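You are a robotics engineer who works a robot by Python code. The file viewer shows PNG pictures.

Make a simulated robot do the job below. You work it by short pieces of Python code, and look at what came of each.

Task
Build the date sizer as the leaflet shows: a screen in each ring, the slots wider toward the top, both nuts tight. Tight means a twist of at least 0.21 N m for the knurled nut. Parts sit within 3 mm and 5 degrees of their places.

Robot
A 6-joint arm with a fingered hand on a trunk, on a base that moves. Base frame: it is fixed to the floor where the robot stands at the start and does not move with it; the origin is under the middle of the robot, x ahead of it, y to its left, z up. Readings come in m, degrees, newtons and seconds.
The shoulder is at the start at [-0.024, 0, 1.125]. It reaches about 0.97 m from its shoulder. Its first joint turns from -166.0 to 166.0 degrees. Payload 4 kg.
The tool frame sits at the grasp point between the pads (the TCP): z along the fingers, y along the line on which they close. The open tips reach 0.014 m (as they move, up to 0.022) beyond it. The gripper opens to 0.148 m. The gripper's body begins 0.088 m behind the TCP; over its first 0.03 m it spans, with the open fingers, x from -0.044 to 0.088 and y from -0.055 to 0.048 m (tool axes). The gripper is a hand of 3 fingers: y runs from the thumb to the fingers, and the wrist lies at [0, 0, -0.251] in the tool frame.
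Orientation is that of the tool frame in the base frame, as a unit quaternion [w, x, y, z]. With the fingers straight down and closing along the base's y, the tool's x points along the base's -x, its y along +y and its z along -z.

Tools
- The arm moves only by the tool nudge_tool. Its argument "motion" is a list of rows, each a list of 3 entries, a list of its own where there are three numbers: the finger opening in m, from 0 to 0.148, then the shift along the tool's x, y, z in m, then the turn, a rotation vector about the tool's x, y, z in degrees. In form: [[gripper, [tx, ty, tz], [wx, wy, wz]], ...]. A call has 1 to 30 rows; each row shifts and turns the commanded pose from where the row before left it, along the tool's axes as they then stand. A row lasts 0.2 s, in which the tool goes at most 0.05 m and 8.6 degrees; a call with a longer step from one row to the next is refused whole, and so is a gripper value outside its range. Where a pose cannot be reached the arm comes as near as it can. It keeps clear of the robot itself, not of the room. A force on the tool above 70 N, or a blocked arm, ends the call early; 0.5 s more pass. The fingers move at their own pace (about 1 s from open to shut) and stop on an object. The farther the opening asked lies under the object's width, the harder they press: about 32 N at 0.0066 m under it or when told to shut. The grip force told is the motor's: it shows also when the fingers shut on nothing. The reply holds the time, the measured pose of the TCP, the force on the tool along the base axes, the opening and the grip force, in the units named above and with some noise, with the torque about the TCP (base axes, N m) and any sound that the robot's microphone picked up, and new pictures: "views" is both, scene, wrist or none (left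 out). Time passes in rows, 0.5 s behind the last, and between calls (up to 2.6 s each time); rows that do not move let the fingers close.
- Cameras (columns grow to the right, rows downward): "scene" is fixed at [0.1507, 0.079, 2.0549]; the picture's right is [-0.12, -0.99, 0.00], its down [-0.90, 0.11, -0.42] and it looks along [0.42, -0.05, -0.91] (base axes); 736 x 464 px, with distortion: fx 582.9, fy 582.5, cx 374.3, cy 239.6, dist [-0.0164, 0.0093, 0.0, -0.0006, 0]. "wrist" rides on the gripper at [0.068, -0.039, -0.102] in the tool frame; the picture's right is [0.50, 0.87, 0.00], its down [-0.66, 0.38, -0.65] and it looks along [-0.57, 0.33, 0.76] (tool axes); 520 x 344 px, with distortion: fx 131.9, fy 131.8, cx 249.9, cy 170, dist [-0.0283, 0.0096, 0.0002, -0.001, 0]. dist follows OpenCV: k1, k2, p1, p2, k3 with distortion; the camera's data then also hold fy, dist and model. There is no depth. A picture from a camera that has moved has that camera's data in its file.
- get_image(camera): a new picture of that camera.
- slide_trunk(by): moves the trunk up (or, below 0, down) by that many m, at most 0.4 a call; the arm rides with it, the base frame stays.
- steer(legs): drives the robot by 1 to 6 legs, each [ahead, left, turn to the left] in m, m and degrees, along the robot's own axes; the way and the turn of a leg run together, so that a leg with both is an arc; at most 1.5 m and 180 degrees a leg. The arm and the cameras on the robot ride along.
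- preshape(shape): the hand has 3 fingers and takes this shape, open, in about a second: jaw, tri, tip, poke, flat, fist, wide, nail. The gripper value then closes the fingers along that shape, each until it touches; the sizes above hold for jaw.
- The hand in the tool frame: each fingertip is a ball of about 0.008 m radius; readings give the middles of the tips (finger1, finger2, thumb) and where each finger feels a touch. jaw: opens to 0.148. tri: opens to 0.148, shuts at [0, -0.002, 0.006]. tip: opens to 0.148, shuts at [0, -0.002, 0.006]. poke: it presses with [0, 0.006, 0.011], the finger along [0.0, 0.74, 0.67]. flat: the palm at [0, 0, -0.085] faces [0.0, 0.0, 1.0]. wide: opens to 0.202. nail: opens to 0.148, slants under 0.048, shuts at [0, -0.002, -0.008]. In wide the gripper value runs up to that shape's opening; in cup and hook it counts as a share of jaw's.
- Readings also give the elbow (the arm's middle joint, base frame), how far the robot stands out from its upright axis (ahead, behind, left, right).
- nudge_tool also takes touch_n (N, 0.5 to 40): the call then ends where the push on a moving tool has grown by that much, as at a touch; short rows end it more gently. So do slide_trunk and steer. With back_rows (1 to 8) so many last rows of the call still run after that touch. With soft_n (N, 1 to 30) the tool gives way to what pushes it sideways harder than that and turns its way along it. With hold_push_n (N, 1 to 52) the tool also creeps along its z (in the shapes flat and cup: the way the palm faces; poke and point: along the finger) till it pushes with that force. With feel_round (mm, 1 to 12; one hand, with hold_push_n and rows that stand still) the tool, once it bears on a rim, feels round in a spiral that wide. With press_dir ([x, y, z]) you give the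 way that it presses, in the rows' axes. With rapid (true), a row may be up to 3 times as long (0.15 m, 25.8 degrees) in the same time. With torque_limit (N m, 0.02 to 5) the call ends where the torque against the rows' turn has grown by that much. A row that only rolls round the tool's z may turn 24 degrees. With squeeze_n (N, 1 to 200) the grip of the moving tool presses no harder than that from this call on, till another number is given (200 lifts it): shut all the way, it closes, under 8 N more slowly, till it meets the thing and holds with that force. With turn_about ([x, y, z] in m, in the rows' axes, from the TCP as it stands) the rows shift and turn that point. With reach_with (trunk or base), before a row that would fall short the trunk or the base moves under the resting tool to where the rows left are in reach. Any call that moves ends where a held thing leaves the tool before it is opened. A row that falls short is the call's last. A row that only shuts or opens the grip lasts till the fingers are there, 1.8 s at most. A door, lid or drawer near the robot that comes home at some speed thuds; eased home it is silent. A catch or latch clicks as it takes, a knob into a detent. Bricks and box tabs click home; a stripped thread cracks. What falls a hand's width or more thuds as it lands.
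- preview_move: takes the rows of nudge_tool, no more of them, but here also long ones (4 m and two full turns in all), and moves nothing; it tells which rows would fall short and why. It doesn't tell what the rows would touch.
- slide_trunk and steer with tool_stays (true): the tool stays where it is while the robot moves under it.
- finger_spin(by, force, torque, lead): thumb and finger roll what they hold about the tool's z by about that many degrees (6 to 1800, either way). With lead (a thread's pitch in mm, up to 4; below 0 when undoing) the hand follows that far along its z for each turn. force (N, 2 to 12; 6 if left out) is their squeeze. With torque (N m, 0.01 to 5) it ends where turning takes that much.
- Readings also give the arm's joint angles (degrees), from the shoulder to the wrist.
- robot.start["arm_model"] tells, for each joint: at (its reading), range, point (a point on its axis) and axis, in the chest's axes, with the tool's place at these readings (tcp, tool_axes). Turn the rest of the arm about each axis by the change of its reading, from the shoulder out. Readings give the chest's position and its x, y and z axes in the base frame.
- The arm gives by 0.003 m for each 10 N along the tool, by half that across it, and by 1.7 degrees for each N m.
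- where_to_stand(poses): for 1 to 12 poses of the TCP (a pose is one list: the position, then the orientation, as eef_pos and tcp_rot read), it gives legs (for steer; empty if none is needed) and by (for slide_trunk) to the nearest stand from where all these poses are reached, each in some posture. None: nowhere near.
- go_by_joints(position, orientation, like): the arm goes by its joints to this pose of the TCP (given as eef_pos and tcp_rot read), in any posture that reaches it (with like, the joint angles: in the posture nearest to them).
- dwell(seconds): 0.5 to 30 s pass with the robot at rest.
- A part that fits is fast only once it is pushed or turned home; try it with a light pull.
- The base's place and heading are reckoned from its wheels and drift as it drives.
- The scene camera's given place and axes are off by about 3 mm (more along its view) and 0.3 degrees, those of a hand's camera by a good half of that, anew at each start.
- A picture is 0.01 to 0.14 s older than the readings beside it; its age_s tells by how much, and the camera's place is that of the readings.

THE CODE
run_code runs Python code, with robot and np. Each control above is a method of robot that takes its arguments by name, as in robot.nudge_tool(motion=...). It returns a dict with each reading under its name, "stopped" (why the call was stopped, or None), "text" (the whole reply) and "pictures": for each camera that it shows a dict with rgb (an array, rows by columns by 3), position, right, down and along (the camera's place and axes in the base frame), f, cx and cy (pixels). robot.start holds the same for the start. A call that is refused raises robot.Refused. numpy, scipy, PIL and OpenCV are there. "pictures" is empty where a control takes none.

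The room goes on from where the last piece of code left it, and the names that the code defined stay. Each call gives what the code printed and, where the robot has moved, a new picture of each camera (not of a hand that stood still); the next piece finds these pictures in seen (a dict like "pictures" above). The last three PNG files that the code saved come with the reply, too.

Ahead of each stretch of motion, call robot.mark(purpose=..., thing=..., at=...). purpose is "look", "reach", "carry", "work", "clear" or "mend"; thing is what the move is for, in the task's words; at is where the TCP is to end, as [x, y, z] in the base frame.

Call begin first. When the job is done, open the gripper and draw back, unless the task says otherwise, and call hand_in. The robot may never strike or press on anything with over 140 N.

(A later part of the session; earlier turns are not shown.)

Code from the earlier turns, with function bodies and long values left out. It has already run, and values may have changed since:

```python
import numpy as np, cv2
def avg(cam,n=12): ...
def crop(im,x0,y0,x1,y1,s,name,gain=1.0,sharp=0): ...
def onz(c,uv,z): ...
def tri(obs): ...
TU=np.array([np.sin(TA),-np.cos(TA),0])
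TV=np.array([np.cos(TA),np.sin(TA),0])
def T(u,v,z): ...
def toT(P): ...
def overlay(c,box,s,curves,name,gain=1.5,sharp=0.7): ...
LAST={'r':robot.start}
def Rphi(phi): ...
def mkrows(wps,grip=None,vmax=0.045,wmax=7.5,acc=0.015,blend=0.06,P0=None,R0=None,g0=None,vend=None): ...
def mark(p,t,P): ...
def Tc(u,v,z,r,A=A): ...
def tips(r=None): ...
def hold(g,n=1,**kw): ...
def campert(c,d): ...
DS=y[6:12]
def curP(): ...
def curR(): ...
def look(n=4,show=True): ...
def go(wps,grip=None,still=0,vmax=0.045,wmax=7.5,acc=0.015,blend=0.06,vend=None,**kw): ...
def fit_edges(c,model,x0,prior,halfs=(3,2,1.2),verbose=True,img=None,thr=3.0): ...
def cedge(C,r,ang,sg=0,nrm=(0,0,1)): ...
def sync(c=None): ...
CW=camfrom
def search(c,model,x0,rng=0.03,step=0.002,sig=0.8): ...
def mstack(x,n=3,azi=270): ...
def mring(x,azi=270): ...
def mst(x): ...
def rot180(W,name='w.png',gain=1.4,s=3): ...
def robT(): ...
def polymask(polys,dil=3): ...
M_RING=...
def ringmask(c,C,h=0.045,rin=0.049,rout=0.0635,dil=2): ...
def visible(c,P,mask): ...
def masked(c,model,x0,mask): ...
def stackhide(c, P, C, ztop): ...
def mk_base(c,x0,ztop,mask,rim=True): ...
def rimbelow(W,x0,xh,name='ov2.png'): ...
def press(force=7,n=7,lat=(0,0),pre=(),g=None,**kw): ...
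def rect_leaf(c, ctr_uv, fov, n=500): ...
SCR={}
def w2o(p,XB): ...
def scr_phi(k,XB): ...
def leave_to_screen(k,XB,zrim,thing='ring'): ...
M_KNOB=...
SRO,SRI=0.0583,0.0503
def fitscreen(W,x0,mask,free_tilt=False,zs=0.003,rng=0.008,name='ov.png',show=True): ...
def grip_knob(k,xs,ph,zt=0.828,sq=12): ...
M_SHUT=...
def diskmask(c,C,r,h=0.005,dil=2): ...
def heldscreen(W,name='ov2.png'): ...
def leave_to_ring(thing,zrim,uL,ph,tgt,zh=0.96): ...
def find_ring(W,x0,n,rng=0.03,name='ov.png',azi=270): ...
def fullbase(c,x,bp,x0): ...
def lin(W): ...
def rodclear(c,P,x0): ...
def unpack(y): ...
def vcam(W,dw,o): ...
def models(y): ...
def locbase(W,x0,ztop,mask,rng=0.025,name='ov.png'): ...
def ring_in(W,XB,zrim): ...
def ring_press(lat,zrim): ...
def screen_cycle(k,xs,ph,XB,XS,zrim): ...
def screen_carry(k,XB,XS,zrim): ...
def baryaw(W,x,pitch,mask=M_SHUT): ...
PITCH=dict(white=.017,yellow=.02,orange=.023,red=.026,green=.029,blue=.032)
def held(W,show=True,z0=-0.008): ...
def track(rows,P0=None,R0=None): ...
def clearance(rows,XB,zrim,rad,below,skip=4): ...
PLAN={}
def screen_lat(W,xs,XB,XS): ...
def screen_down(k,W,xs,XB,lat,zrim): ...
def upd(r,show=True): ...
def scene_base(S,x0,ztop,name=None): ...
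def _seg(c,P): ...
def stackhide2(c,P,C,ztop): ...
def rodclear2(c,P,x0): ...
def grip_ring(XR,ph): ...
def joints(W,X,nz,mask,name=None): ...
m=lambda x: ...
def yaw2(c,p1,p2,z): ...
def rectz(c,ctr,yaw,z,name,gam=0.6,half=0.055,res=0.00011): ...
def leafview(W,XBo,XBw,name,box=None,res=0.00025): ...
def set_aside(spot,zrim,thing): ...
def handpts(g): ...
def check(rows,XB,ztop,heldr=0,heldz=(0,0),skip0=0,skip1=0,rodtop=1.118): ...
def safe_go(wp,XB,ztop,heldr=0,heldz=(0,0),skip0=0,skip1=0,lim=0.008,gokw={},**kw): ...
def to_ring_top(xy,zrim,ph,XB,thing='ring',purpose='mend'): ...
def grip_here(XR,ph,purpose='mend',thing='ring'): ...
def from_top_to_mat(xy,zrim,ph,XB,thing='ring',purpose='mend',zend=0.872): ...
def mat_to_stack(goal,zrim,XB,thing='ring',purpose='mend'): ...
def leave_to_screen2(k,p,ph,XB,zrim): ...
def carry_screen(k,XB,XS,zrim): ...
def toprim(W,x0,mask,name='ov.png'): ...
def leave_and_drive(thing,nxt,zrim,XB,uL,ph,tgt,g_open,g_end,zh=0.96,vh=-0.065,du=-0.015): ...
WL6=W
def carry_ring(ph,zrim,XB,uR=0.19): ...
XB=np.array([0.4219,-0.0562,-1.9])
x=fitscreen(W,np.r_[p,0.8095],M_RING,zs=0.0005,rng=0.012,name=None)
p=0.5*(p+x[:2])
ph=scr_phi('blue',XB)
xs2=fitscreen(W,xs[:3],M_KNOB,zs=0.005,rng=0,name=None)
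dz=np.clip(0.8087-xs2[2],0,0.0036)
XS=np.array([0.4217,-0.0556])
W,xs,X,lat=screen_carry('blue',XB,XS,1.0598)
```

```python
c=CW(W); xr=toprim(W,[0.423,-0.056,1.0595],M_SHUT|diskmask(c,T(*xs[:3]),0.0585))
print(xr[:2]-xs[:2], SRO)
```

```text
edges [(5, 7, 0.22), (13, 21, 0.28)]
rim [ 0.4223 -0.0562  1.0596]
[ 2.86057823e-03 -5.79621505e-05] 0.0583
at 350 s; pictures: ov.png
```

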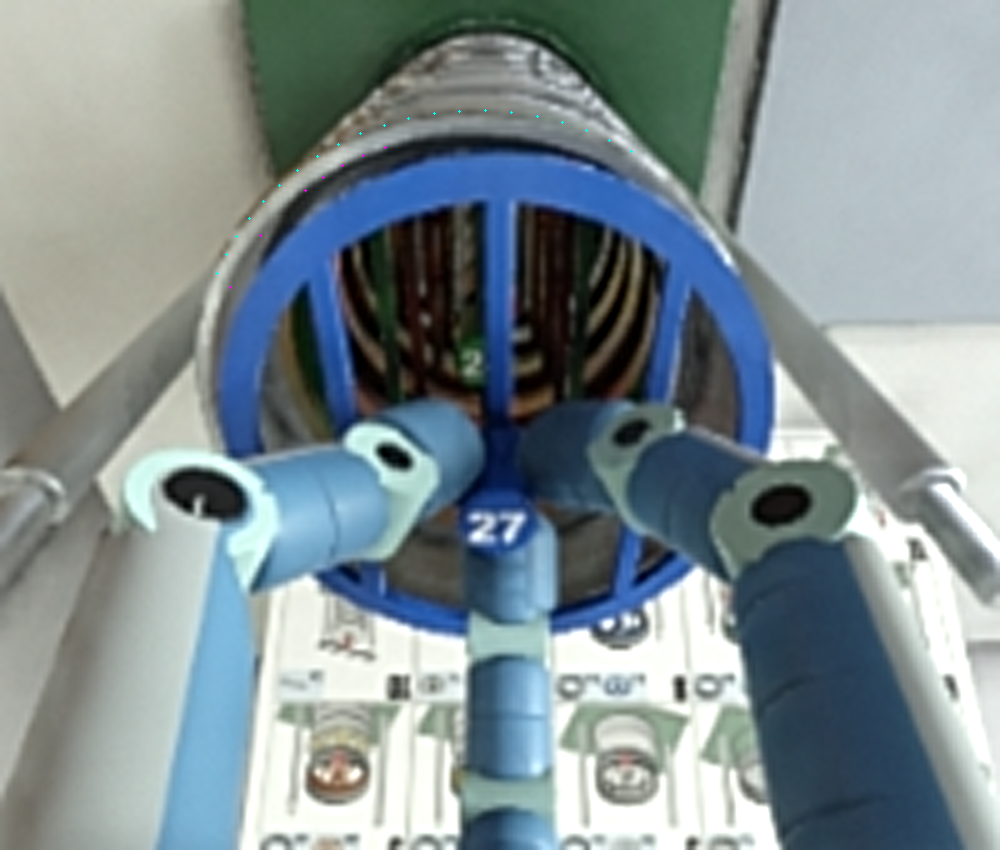

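```python
lat=np.array([0.0029,-0.0001]); P=toT(curP()); zrim=1.0598; dy=0.3
mark('work','blue screen',T(P[0]+lat[0],P[1]+lat[1],zrim-0.009))
sync(); R=curR(); v=lambda d:[float(q) for q in R.inv().apply(d)]
rows=[[0.0,v(lat[0]*TU+lat[1]*TV+np.array([0,0,0.002])),[0,0,-dy]],[0.0,[0,0,0.002],[0,0,0]]]+[[0.0,[0,0,0.005],[0,0,0]]]*3+[[0.0,[0,0,0.004],[0,0,0]]]+[[0.0,[0,0,0],[0,0,0]]]*9
r=upd(robot.nudge_tool(motion=rows,hold_push_n=5)); print('depth',round(toT(r['eef_pos'])[2]-zrim,4))
W=look(6); xr=toprim(W,[0.422,-0.056,1.0595],M_SHUT); X=locbase(W,XB,zrim,M_SHUT,rng=0.003,name=None)
```

```text
t 353.8 stop None | T [ 0.4216 -0.0552  1.0513] phi -1.7 tilt [ 0.1  -0.05] F [-0.2, -1.0, 4.6] M [-0.01, -0.01, 0.01] gap 0.0112 grip 12.1
    mean force [0.12, -0.25, 1.94]
    touch [[0.0044, 0.004, 0.0058], [-0.0071, 0.0047, 0.0058], [0.0002, -0.0075, 0.0062]]
depth -0.0085
settled T [ 0.4216 -0.0552  1.0513] phi -1.8 tilt [-0.   -0.06]
  edges [(53, 54, 0.1), (19, 28, 0.53)]
rim [ 0.4225 -0.0557  1.0598]
  edges [(40, 40, 0.09), (13, 13, 0.23), (2, 13, 0.4), (14, 14, 0.11), (5, 5, 0.28), (3, 5, 0.01), (11, 13, 0.2)]
base [ 0.4225 -0.0571 -1.7455]
at 354 s; pictures: scene, wrist, ov.png
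```

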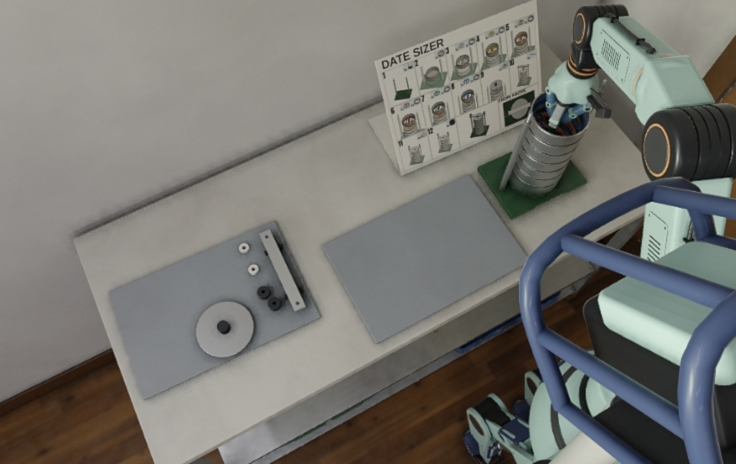

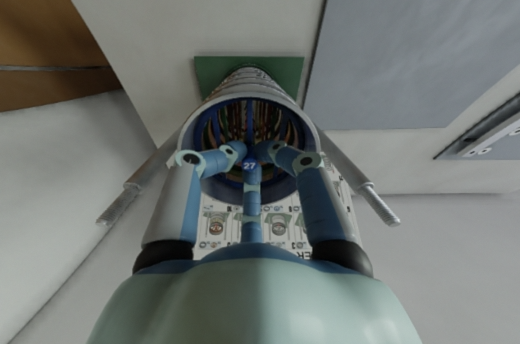

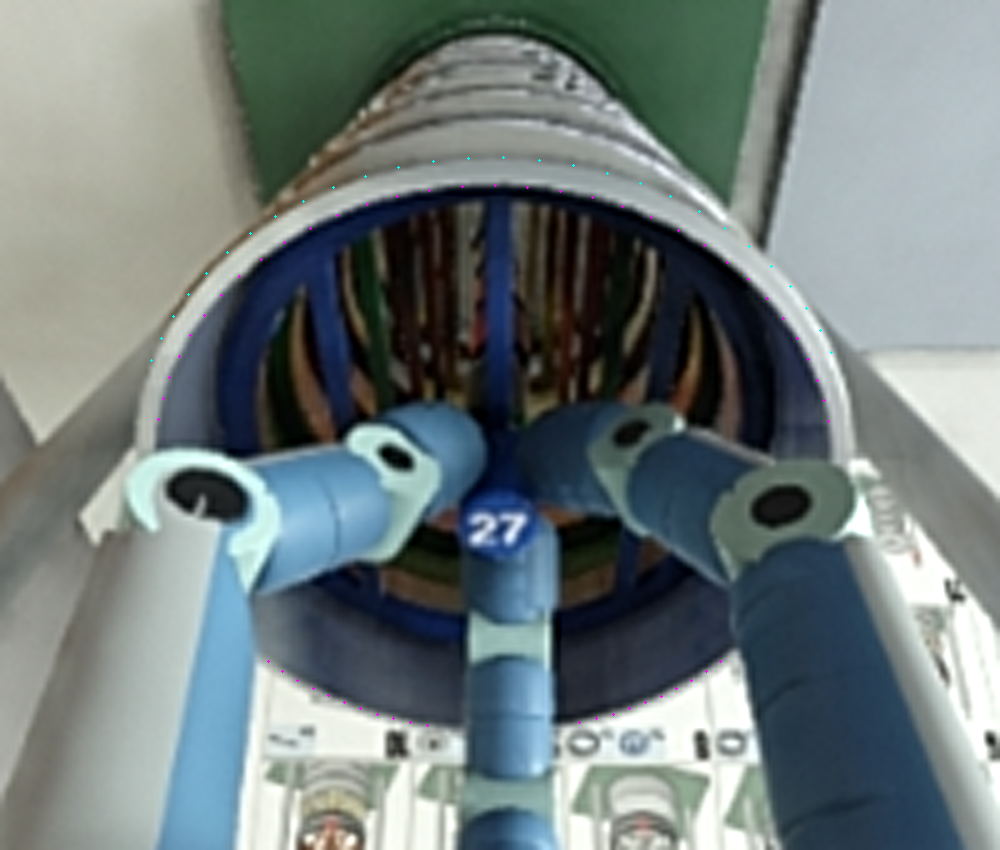

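```python
XS6=xr.copy(); XB=np.array([0.4222,-0.0566,-1.85])
crop(WL6['f32'],0,30,210,200,6,'a.png',1.4,0.6)
crop(PLAN['Wmid']['f32'],260,70,420,200,7,'b.png',1.4,0.6)
S=avg('scene',10); crop(S['f32'],185,215,325,365,7,'c.png',1.3,0.6)
```

```text
at 354 s; pictures: a.png, b.png, c.png
```

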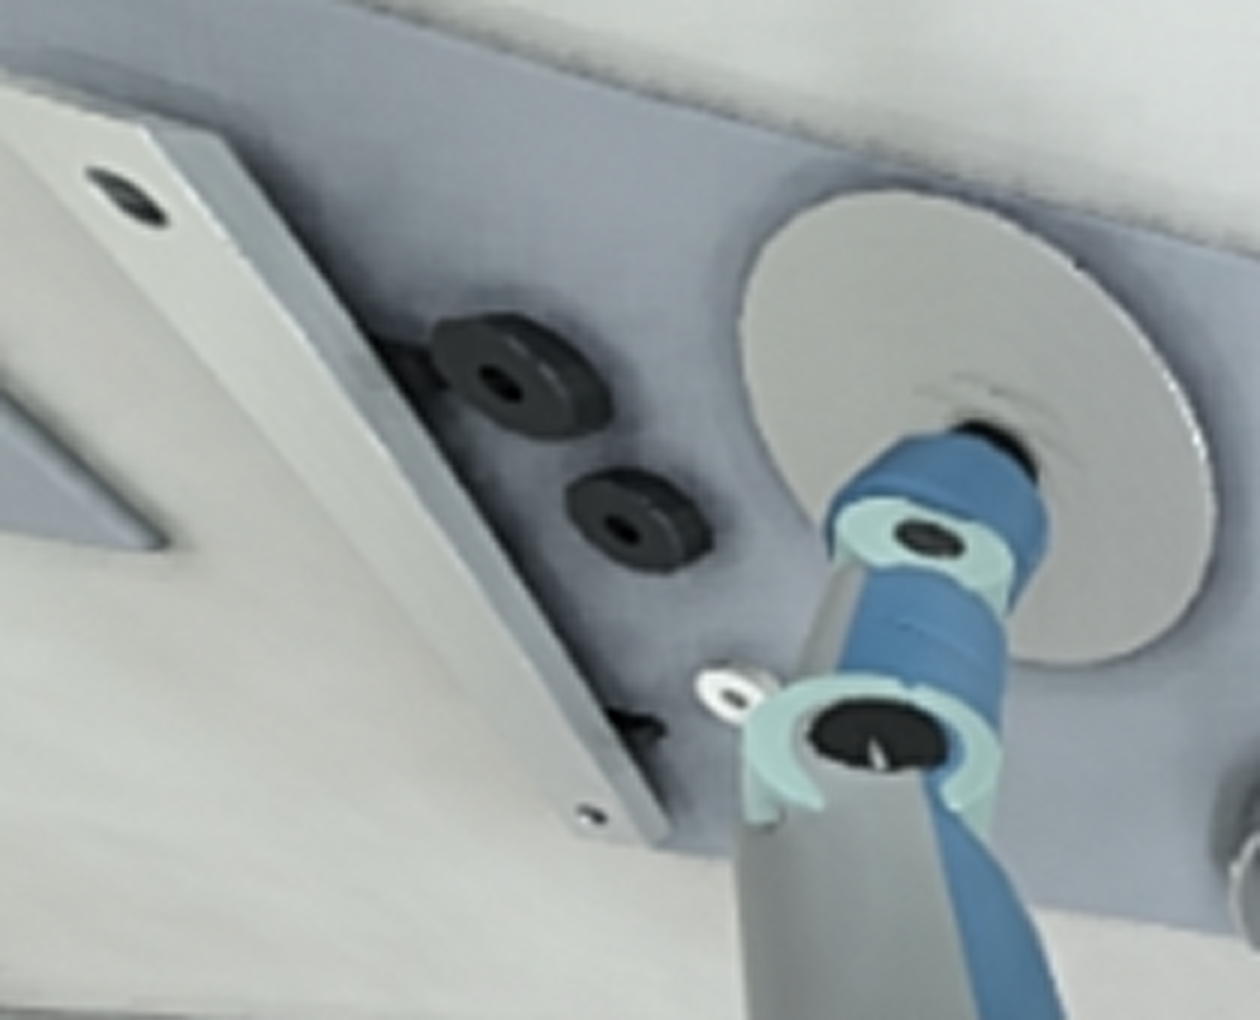

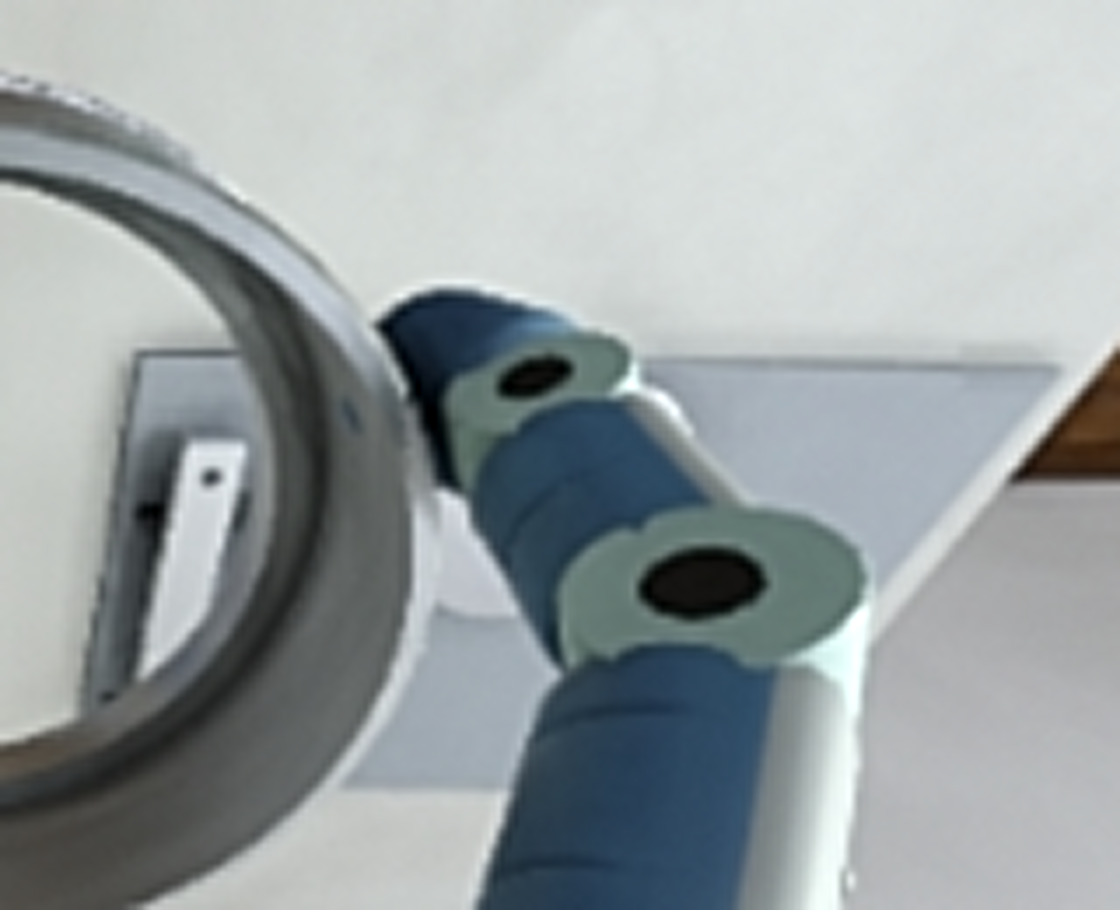

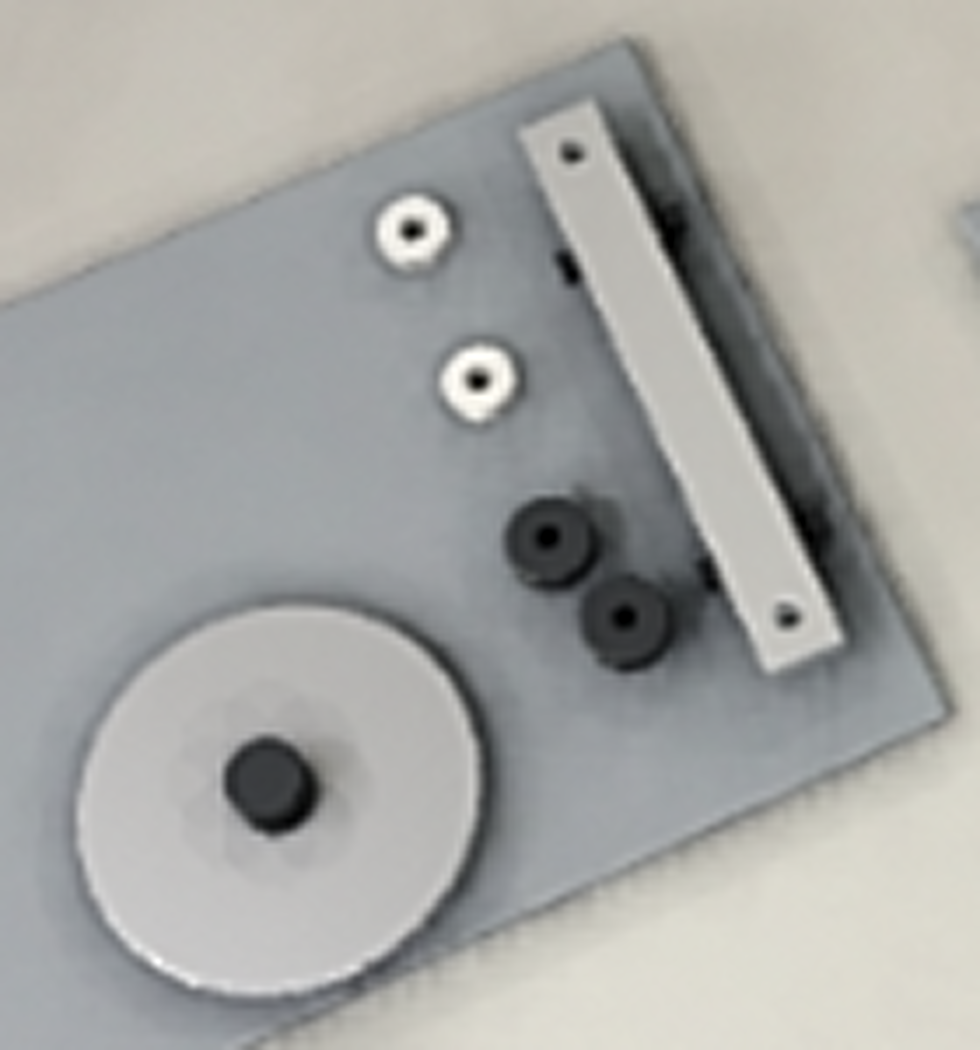

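```python
c1=CW(WL6); c2=CW(PLAN['Wmid']); cs=campert(S,DS)
f1=lambda x,y:(x/6-0.5,30+y/6-0.5); f2=lambda x,y:(260+x/7-0.5,70+y/7-0.5); fs=lambda x,y:(185+x/7-0.5,215+y/7-0.5)
P,e=tri([(c1,f1(128,198)),(c2,f2(211,476))]); print('near hole',toT(P).round(4),e); zb=P[2]
P,e=tri([(c1,f1(141,125)),(c2,f2(247,443))]); print('corner',toT(P).round(4),e)
for z in (zb,):
    print('far hole',toT(onz(c1,f1(592,816),z)).round(4))
    for nm,p in (('nh',(788,616)),('fh',(572,152)),('c1',(768,675)),('c2',(845,640)),('c3',(595,98)),('c4',(520,130))): print(' scene',nm,toT(onz(cs,fs(*p),z)).round(4))
for z in (0.811,0.815,0.819):
    print(z,'nutA',toT(onz(c1,f1(500,381),z)).round(4),toT(onz(cs,fs(625,617),z)).round(4),'nutB',toT(onz(c1,f1(621,528),z)).round(4),toT(onz(cs,fs(548,537),z)).round(4))
    print(z,'wash',toT(onz(c1,f1(735,697),z)).round(4),toT(onz(cs,fs(479,380),z)).round(4),toT(onz(cs,fs(413,230),z)).round(4))
print('lid',[toT(onz(cs,fs(280,800),z)).round(4) for z in (0.812,)],[toT(onz(cs,fs(265,779),z)).round(4) for z in (0.835,)])
def pose(u,v,z,ph):
    q=Rphi(ph).as_quat(); return [float(a) for a in T(u,v,z)]+[float(q[3]),float(q[0]),float(q[1]),float(q[2])]
for nm,ps in (('all',[pose(-0.40,-0.05,0.83,0),pose(-0.23,0.02,0.82,-90),pose(-0.285,0.11,0.81,0),pose(0.512,-0.06,1.13,0),pose(0.332,-0.054,1.13,0)]),('nolid',[pose(-0.23,0.02,0.82,-90),pose(-0.285,0.11,0.81,0),pose(0.512,-0.06,1.13,0),pose(0.332,-0.054,1.13,0)])):
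    try: print(nm,robot.where_to_stand(poses=ps)['text'])
    except Exception as ex: print(nm,ex)
print(robT())
```

```text
near hole [-0.242  -0.0771  0.8284] [array([-0.15, -0.72]), array([-0.05,  0.27])]
corner [-0.2553 -0.0916  0.8275] [array([-0.24, -0.97]), array([-0.08,  0.34])]
far hole [-0.2328  0.1038  0.8284]
 scene nh [-0.2433 -0.0847  0.8284]
 scene fh [-0.237   0.0964  0.8284]
 scene c1 [-0.2572 -0.0993  0.8284]
 scene c2 [-0.2309 -0.1004  0.8284]
 scene c3 [-0.2221  0.111   0.8284]
 scene c4 [-0.2489  0.1121  0.8284]
0.811 nutA [-0.2743 -0.0465  0.811 ] [-0.2887 -0.0537  0.811 ] nutB [-0.2846 -0.0081  0.811 ] [-0.2993 -0.0171  0.811 ]
0.811 wash [-0.2924  0.0513  0.811 ] [-0.297   0.0439  0.811 ] [-0.2948  0.1042  0.811 ]
0.815 nutA [-0.2786 -0.048   0.815 ] [-0.2887 -0.0553  0.815 ] nutB [-0.2887 -0.0103  0.815 ] [-0.2993 -0.0187  0.815 ]
0.815 wash [-0.2964  0.0482  0.815 ] [-0.297   0.0421  0.815 ] [-0.2948  0.1022  0.815 ]
0.819 nutA [-0.2829 -0.0495  0.819 ] [-0.2887 -0.0568  0.819 ] nutB [-0.2928 -0.0124  0.819 ] [-0.2993 -0.0204  0.819 ]
0.819 wash [-0.3004  0.0451  0.819 ] [-0.297   0.0402  0.819 ] [-0.2948  0.1002  0.819 ]
lid [array([-0.409 , -0.0576,  0.812 ])] [array([-0.4084, -0.0579,  0.835 ])]
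all legs: None
by: None
nolid legs: None
by: None
(array([ 0.20974899, -0.54350398,  0.        ]), 21.0)
at 354 s; pictures: scene, wrist
```

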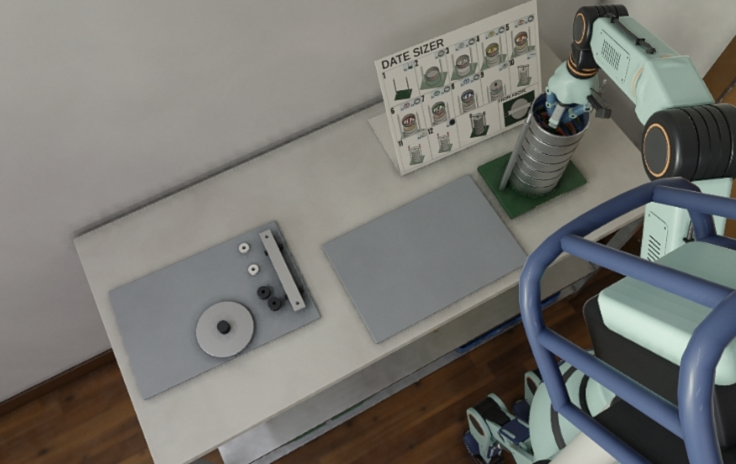

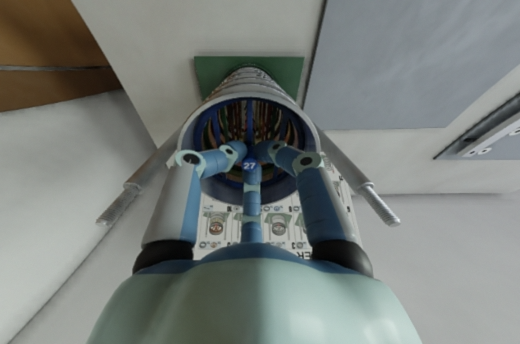

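```python
am=robot.start['arm_model']; print(am)
print(LAST['r']['text'])
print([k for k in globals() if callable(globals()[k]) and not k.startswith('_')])
```

```text
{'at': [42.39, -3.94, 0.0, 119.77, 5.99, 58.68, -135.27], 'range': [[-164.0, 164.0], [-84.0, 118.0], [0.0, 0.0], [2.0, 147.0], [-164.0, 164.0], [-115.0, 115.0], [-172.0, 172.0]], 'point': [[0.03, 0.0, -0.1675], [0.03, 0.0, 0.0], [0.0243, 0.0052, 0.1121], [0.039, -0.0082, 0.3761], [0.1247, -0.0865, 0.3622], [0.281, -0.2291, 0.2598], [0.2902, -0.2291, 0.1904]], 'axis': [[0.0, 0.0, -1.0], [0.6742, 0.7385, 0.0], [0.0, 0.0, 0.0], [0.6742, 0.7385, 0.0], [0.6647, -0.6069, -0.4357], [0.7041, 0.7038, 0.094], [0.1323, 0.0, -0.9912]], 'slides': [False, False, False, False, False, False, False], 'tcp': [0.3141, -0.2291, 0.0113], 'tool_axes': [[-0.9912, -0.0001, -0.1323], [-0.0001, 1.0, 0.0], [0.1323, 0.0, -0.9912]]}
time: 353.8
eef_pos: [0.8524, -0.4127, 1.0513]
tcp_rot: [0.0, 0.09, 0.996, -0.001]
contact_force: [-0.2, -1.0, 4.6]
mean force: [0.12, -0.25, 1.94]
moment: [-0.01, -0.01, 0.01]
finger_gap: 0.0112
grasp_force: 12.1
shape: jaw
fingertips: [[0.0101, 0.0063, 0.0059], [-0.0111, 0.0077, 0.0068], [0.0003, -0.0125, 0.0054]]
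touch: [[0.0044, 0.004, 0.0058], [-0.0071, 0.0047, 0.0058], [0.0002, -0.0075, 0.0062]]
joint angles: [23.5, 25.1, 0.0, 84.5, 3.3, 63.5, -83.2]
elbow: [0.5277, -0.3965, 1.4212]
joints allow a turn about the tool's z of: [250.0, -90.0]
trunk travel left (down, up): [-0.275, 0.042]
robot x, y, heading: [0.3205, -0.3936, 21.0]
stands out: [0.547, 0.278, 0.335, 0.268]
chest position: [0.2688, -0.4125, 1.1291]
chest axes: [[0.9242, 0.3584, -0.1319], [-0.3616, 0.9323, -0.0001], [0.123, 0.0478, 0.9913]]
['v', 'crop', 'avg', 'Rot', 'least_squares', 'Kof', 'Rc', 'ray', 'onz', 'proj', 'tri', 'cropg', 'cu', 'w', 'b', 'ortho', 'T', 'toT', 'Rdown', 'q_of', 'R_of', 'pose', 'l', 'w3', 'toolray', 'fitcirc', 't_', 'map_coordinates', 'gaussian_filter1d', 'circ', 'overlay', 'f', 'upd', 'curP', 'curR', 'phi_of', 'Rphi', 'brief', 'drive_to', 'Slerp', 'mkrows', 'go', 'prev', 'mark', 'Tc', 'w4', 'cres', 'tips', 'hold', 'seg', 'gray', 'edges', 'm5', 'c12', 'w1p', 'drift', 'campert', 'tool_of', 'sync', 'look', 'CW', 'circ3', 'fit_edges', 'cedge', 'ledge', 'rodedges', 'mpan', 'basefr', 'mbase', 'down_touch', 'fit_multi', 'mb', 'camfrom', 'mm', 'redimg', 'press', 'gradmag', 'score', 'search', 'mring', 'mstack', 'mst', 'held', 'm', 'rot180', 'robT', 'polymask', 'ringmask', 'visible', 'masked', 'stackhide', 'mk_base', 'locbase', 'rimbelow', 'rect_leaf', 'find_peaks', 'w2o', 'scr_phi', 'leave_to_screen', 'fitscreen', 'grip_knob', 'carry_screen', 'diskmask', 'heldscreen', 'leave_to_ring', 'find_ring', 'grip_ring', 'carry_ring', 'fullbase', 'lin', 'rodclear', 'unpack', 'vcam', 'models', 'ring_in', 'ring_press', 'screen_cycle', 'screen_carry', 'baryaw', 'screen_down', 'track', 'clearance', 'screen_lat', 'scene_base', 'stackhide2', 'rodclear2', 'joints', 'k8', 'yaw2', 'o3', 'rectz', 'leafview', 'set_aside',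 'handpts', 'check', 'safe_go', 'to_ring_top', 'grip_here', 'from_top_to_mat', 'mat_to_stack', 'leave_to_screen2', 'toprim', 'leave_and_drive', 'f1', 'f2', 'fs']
at 354 s; pictures: none, as the robot has not moved
```

```python
r=leave_and_drive('blue screen','lid',1.0598,XB,0.03,10,(-0.403,-0.05,0.833),0.036,0.062,zh=0.895,vh=-0.06,du=0.0)
W=look(8); WLid=W; print(r['joint angles'])
crop(W['f32'],60,10,380,240,4,'a.png',1.3,0.6)
```

```text
t 355.4 stop None | T [ 0.4216 -0.0552  1.0512] phi -1.7 tilt [ 0.05 -0.15] F [-0.9, -0.5, -0.2] M [-0.01, -0.01, -0.01] gap 0.0362 grip 0.1
    mean force [0.03, -0.13, 0.64]
rows 22 clearance {'rod': 0.0289, 'stack': 0.0181}
t 360.4 stop None | T [-0.2224 -0.0607  0.89  ] phi 10.1 tilt [0.04 0.11] F [-0.5, 0.4, 0.9] M [0.02, 0.0, 0.0] gap 0.0599 grip 0.0
t 362.6 stop None | T [-0.3914 -0.0603  0.891 ] phi 10.5 tilt [0.15 0.07] F [-0.3, 0.1, 0.1] M [0.0, -0.03, -0.01] gap 0.06 grip 0.0
leg [0.003 0.165 0.4  ] robot T [ 0.039  -0.5386  0.    ] 21.5 out [0.556, 0.278, 0.493, 0.26]
settled T [-0.3914 -0.0603  0.891 ] phi 10.6 tilt [0.03 0.02]
[-40.8, 55.0, 0.0, 58.3, -5.8, 61.2, -27.0]
at 363 s; pictures: scene, wrist, a.png
```

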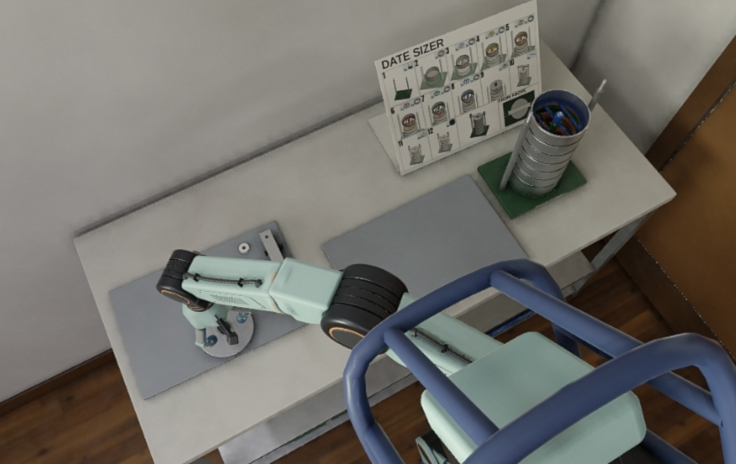

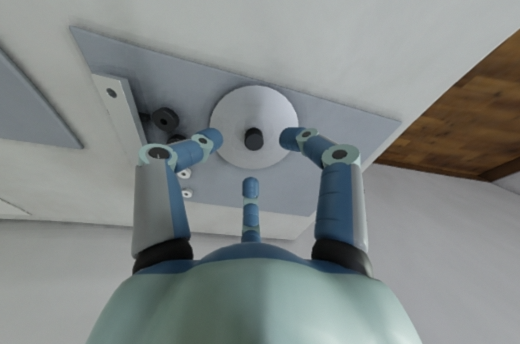

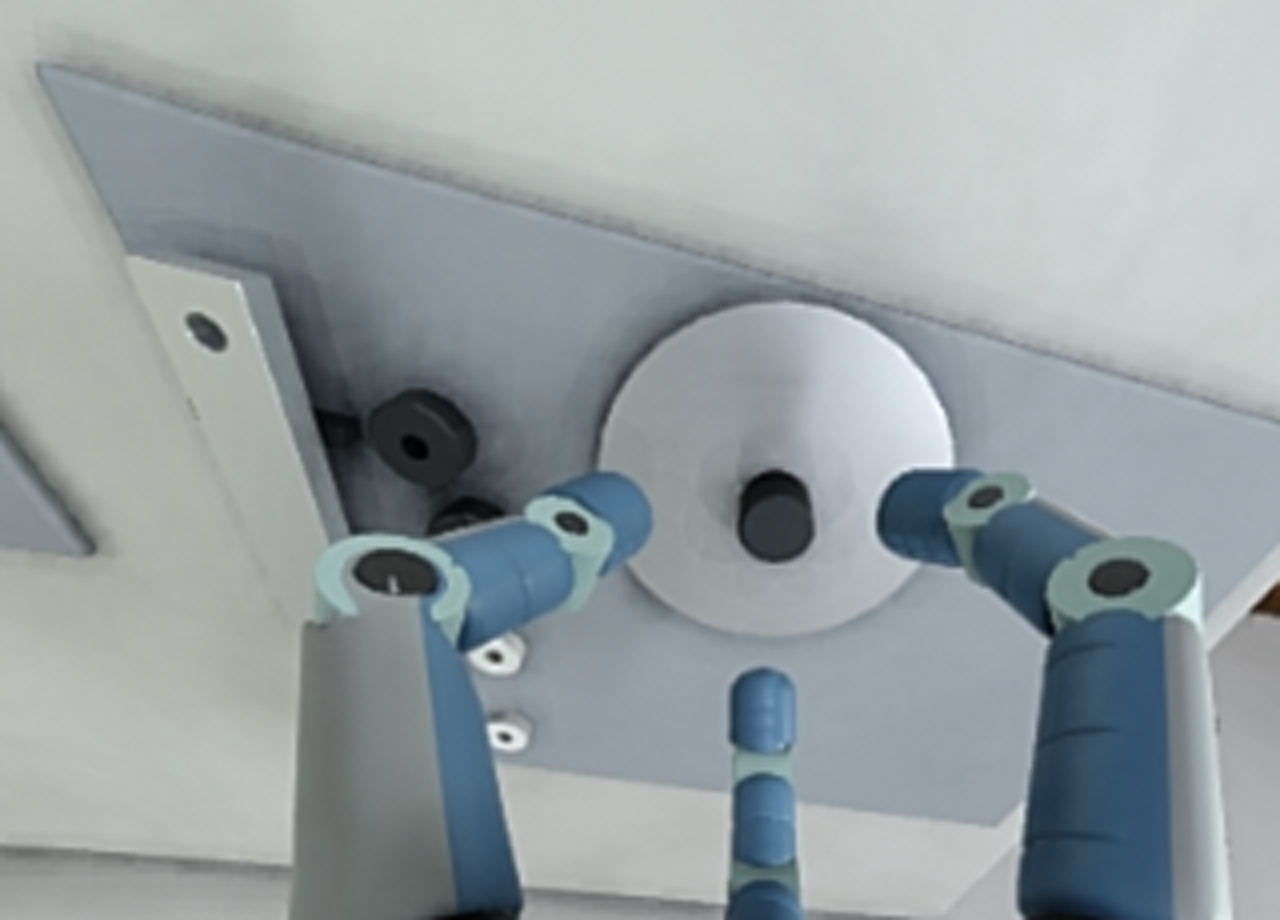

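```python
c=CW(W)
x0=np.array([-0.403,-0.05,0.814,0.0625])
m0=lambda x:[cedge(T(*x[:3]),x[3],np.r_[0:360:4],0)]
x=search(c,masked(c,m0,x0,M_KNOB),x0,0.01,0.001)
x,E=fit_edges(c,masked(c,m0,x,M_KNOB),x,lambda x:[(x[3]-0.0625)/0.0001],halfs=(2.5,1.5,1)); print(x.round(4)); XL=x
# knob top
mk=lambda y:[cedge(T(y[0],y[1],y[2]),y[3],np.r_[15:195:8],0),cedge(T(y[0],y[1],XL[2]),y[3],np.r_[200:360:8],0)]
y,E=fit_edges(c,mk,np.array([x[0],x[1],0.833,0.012]),lambda y:[(y[0]-XL[0])/0.0005,(y[1]-XL[1])/0.0005],halfs=(3,2,1)); print(y.round(4)); YK=y
overlay(c,(195,70,315,180),8,[m0(XL)[0][0],Tc(y[0],y[1],y[2],y[3],np.r_[0:360:10]),Tc(y[0],y[1],XL[2],y[3],np.r_[0:360:10])],'ov.png',1.5)
```

```text
  edges [(66, 66, 0.1)]
[-0.3984 -0.0536  0.8162  0.0625]
  edges [(23, 23, 0.01), (20, 20, 0.05)]
[-0.3982 -0.0532  0.835   0.0128]
at 363 s; pictures: ov.png
```

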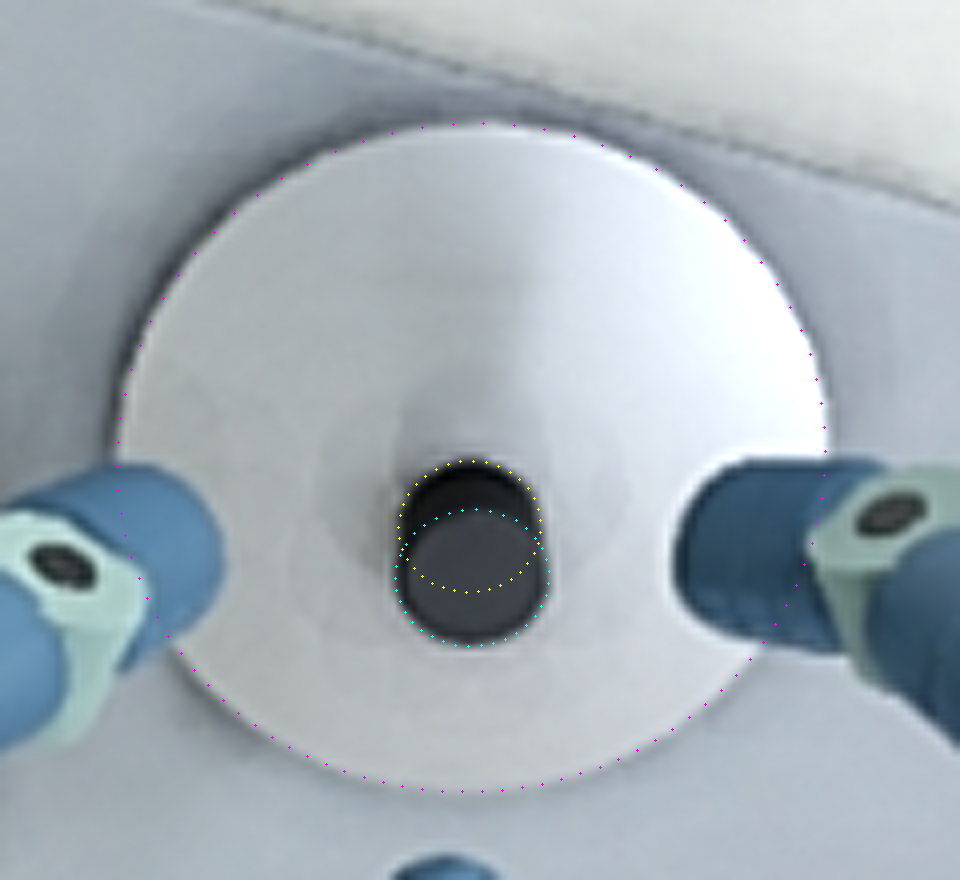

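```python
mark('reach','lid',T(XL[0],XL[1],0.834))
r=grip_knob('lid',0.5*(XL[:2]+YK[:2]),10.5,zt=0.8338,sq=15)
```

```text
t 364.2 stop None | T [-0.4007 -0.0522  0.8324] phi 10.5 tilt [-0.11  0.04] F [-0.3, 1.0, 4.6] M [0.1, 0.0, 0.02] gap 0.0604 grip 0.0
    touch [[0.0347, 0.0176, 0.0152], [-0.0329, 0.0184, 0.0148], None]
t 365.5 stop None | T [-0.3989 -0.0523  0.8338] phi 10.7 tilt [0.25 0.03] F [0.7, -1.9, 3.4] M [-0.06, -0.03, 0.03] gap 0.0284 grip 0.1
    mean force [0.03, 0.69, 3.47]
    touch [None, None, [-0.0001, -0.0216, 0.0127]]
[0.0011 0.002  0.0232] [[0.0217, 0.0127, 0.0064], [-0.02, 0.0115, 0.0059], [-0.0003, -0.0211, 0.0058]]
at 365 s; pictures: scene, wrist
```

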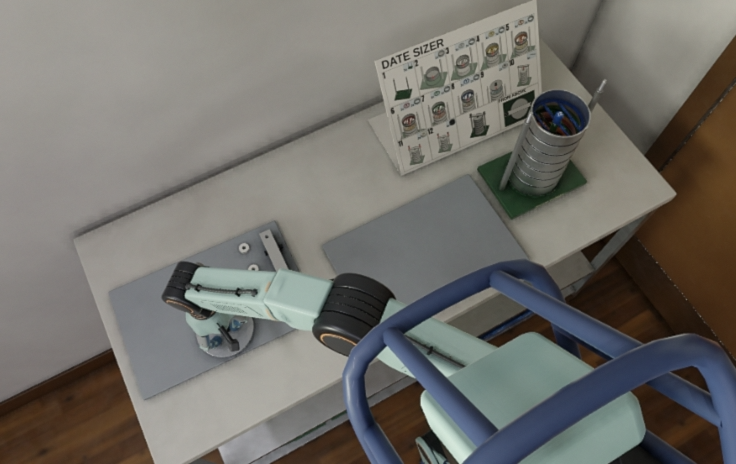

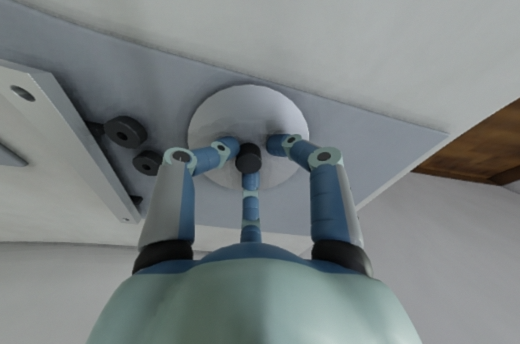

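```python
P=toT(curP()); mark('reach','lid',T(P[0],P[1],P[2]+0.003))
r=upd(robot.nudge_tool(motion=[[0.034,[0,0,-0.004],[0,0,0]],[0.034,[0,0,0],[0,0,0]]]))
r=hold(0.0,squeeze_n=15); print(tips()[0].round(4),np.round(tips()[1],4).tolist())
W=look(6); crop(W['f32'],160,70,340,230,6,'a.png',1.5,0.6)
```

```text
t 366.4 stop None | T [-0.3996 -0.0531  0.8361] phi 10.7 tilt [0.25 0.03] F [0.4, -0.1, 0.0] M [-0.02, -0.02, -0.02] gap 0.0346 grip 0.0
t 367.5 stop None | T [-0.3997 -0.0532  0.8358] phi 10.7 tilt [ 0.21 -0.08] F [0.1, -0.1, -1.0] M [0.02, 0.01, -0.06] gap 0.0237 grip 10.4
    mean force [-0.1, -0.16, 0.18]
    touch [[0.009, 0.0039, 0.0057], [-0.0118, 0.007, 0.0043], [-0.0004, -0.0144, 0.0066]]
[-0.0016 -0.0018  0.0186] [[0.0142, 0.008, 0.0045], [-0.0166, 0.0093, 0.0044], [0.0009, -0.0202, 0.0057]]
settled T [-0.3997 -0.0532  0.8358] phi 10.6 tilt [0.16 0.05]
at 367 s; pictures: scene, wrist, a.png
```

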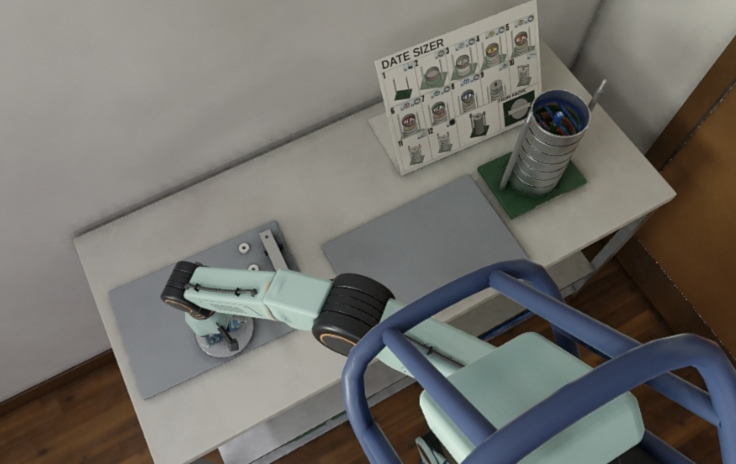

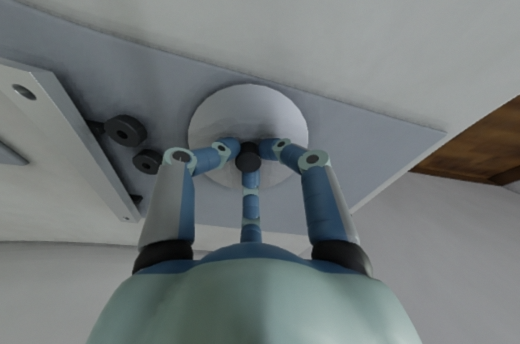

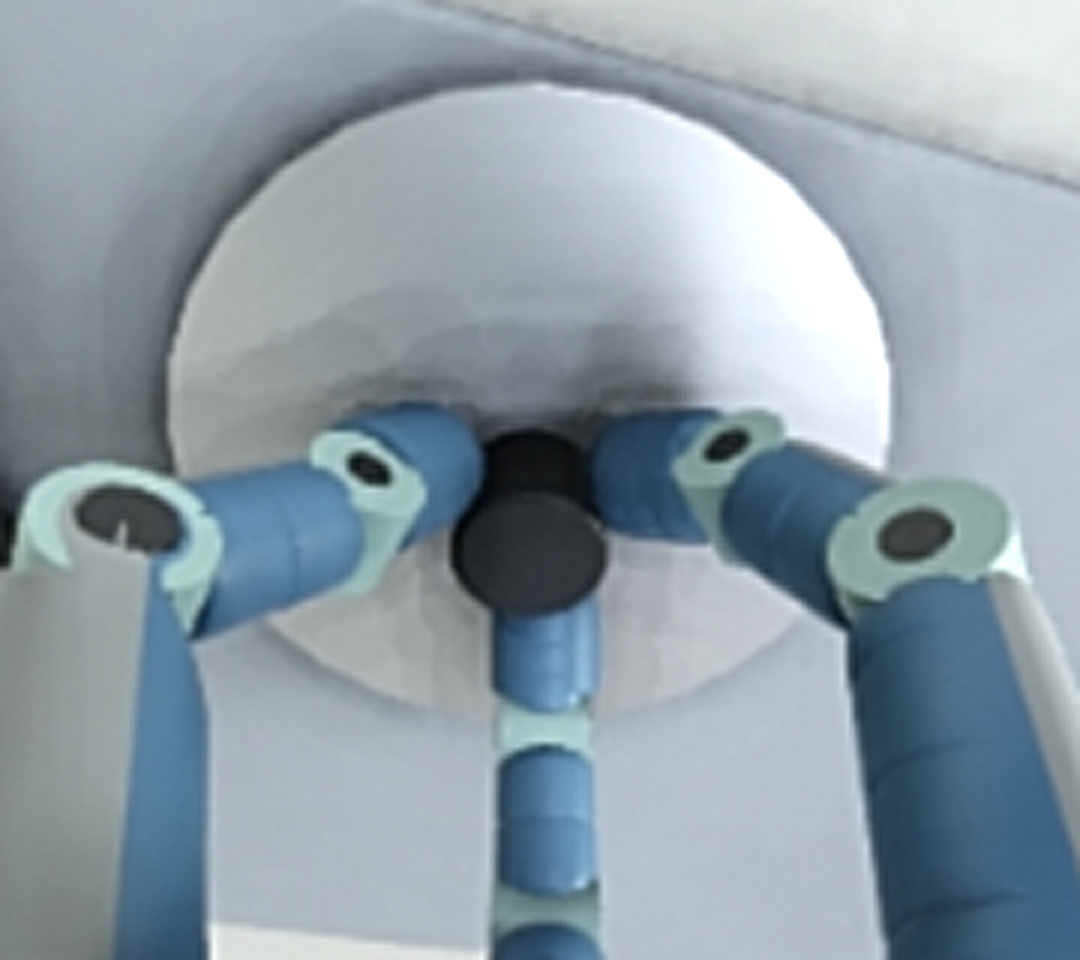

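```python
WLid2=W
def heldlid(W,name=None):
    c=CW(W); tp,_=tips(W['st']); K=toT(c['P']+c['R'].apply([tp[0],tp[1],0.0195]))
    def m0(x):
        nrm=np.array([0,0,1])+x[3]*TU+x[4]*TV; return [cedge(T(*x[:3]),0.0625,np.r_[0:360:3],0,nrm)]
    x=np.r_[K,0,0]; m=masked(c,m0,x,M_SHUT|M_KNOB)
    x,E=fit_edges(c,m,x,lambda x:[(x[2]-K[2])/0.002,x[3]/0.01,x[4]/0.01,(x[0]+0.014*x[3]-K[0])/0.001,(x[1]+0.014*x[4]-K[1])/0.001],halfs=(2.5,1.5,1))
    print('held lid',x.round(4),'tips',K.round(4),'rel tool',c['R'].inv().apply(T(*x[:3])-c['P']).round(4))
    if name: overlay(c,(165,50,335,215),5,[q[0] for q in m(x)],name,1.3)
    return x,c['R'].inv().apply(T(*x[:3])-c['P'])
xl,relL=heldlid(W)
sync(); P=toT(curP()); ph=XB[2]; zrim=1.0598
rel=Rphi(ph).apply([relL[0],relL[1],0]); goal=np.array([0.4224,-0.056]); tg=goal-[rel@TU,rel@TV]; PLAN['tg']=tg
zc=zrim+0.056; vf=goal[1]-0.11
mark('carry','lid',T(tg[0],tg[1],zrim+0.023))
wp=[(T(P[0],P[1],0.895),None),(T(-0.05,-0.10,1.0),6),(T(0.30,vf-0.005,zc-0.008),0),(T(tg[0],vf,zc),ph),(T(tg[0],tg[1],zc),ph),(T(tg[0],tg[1],zrim+0.042),ph)]
kw=dict(grip=0.0,blend=0.045,acc=0.011,vmax=0.045,vend=0.003)
rows=mkrows(wp,**kw); print(len(rows),robot.preview_move(motion=rows[:30])['text']); print(check(rows,XB,zrim,0.0625,(0.019,0.033),0,2))
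```

```text
edges [(64, 69, 0.11)]
held lid [-0.398  -0.0535  0.8164 -0.0033 -0.001 ] tips [-0.3974 -0.0523  0.8163] rel tool [-0.0003 -0.0017  0.0194]
28 every row is in reach
fingertips at the last pose, as now bent (base frame): [[0.839, -0.402, 1.097], [0.869, -0.406, 1.097], [0.848, -0.432, 1.096]]
{'rod': 0.0191, 'stack': 0.0192}
at 367 s; pictures: scene, wrist
```

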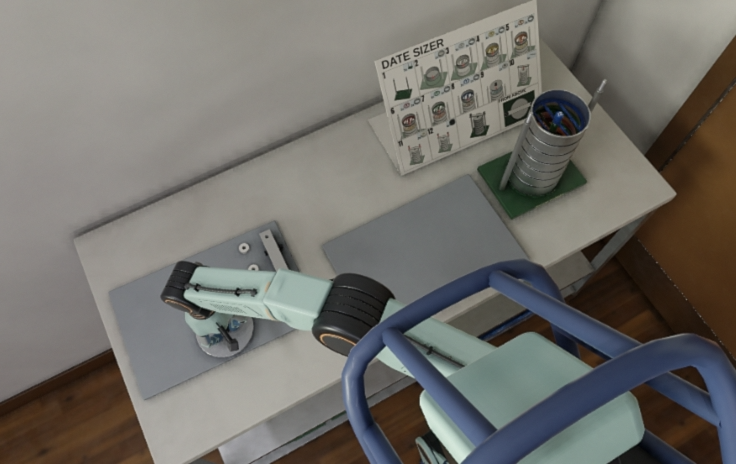

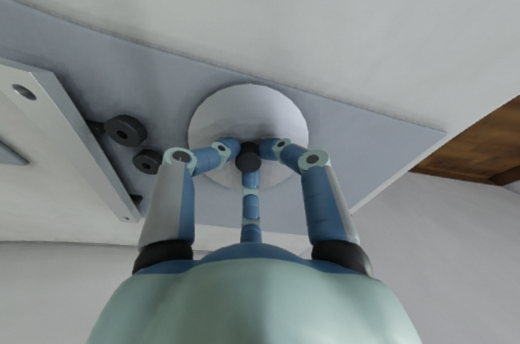

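```python
mark('carry','lid',T(tg[0],tg[1],zrim+0.023))
r=go(wp,**kw); print(r['joint angles'])
W=look(6); xl,relL=heldlid(W,'ov2.png'); c=CW(W)
X=locbase(W,XB,zrim,M_SHUT|M_KNOB|diskmask(c,T(*xl[:3]),0.063),rng=0.008); print(tg, X[:2]-xl[:2])
```

```text
t 373.4 stop None | T [ 0.4204 -0.0548  1.1031] phi -1.7 tilt [ 0.1  -0.31] F [0.0, 0.6, -1.9] M [0.0, -0.02, -0.01] gap 0.0228 grip 15.4
    touch [[0.0091, 0.0049, 0.0056], [-0.0115, 0.0073, 0.0051], [-0.0023, -0.0151, 0.0054]]
[38.6, 38.5, 0.0, 53.7, 4.6, 82.1, -97.1]
settled T [ 0.4204 -0.0548  1.1031] phi -1.8 tilt [-0.   -0.26]
  edges [(63, 70, 0.11)]
held lid [ 0.4218 -0.0554  1.0839  0.0102  0.0215] tips [ 0.4235 -0.0551  1.0836] rel tool [-0.0003 -0.0015  0.0192]
  edges [(40, 40, 0.09), (13, 13, 0.09), (8, 13, 0.71), (14, 16, 0.1), (12, 12, 0.1)]
base [ 0.421  -0.057  -1.6277]
[ 0.42084419 -0.05534795] [-0.00079508 -0.00154467]
at 373 s; pictures: scene, wrist, ov2.png, ov.png
```

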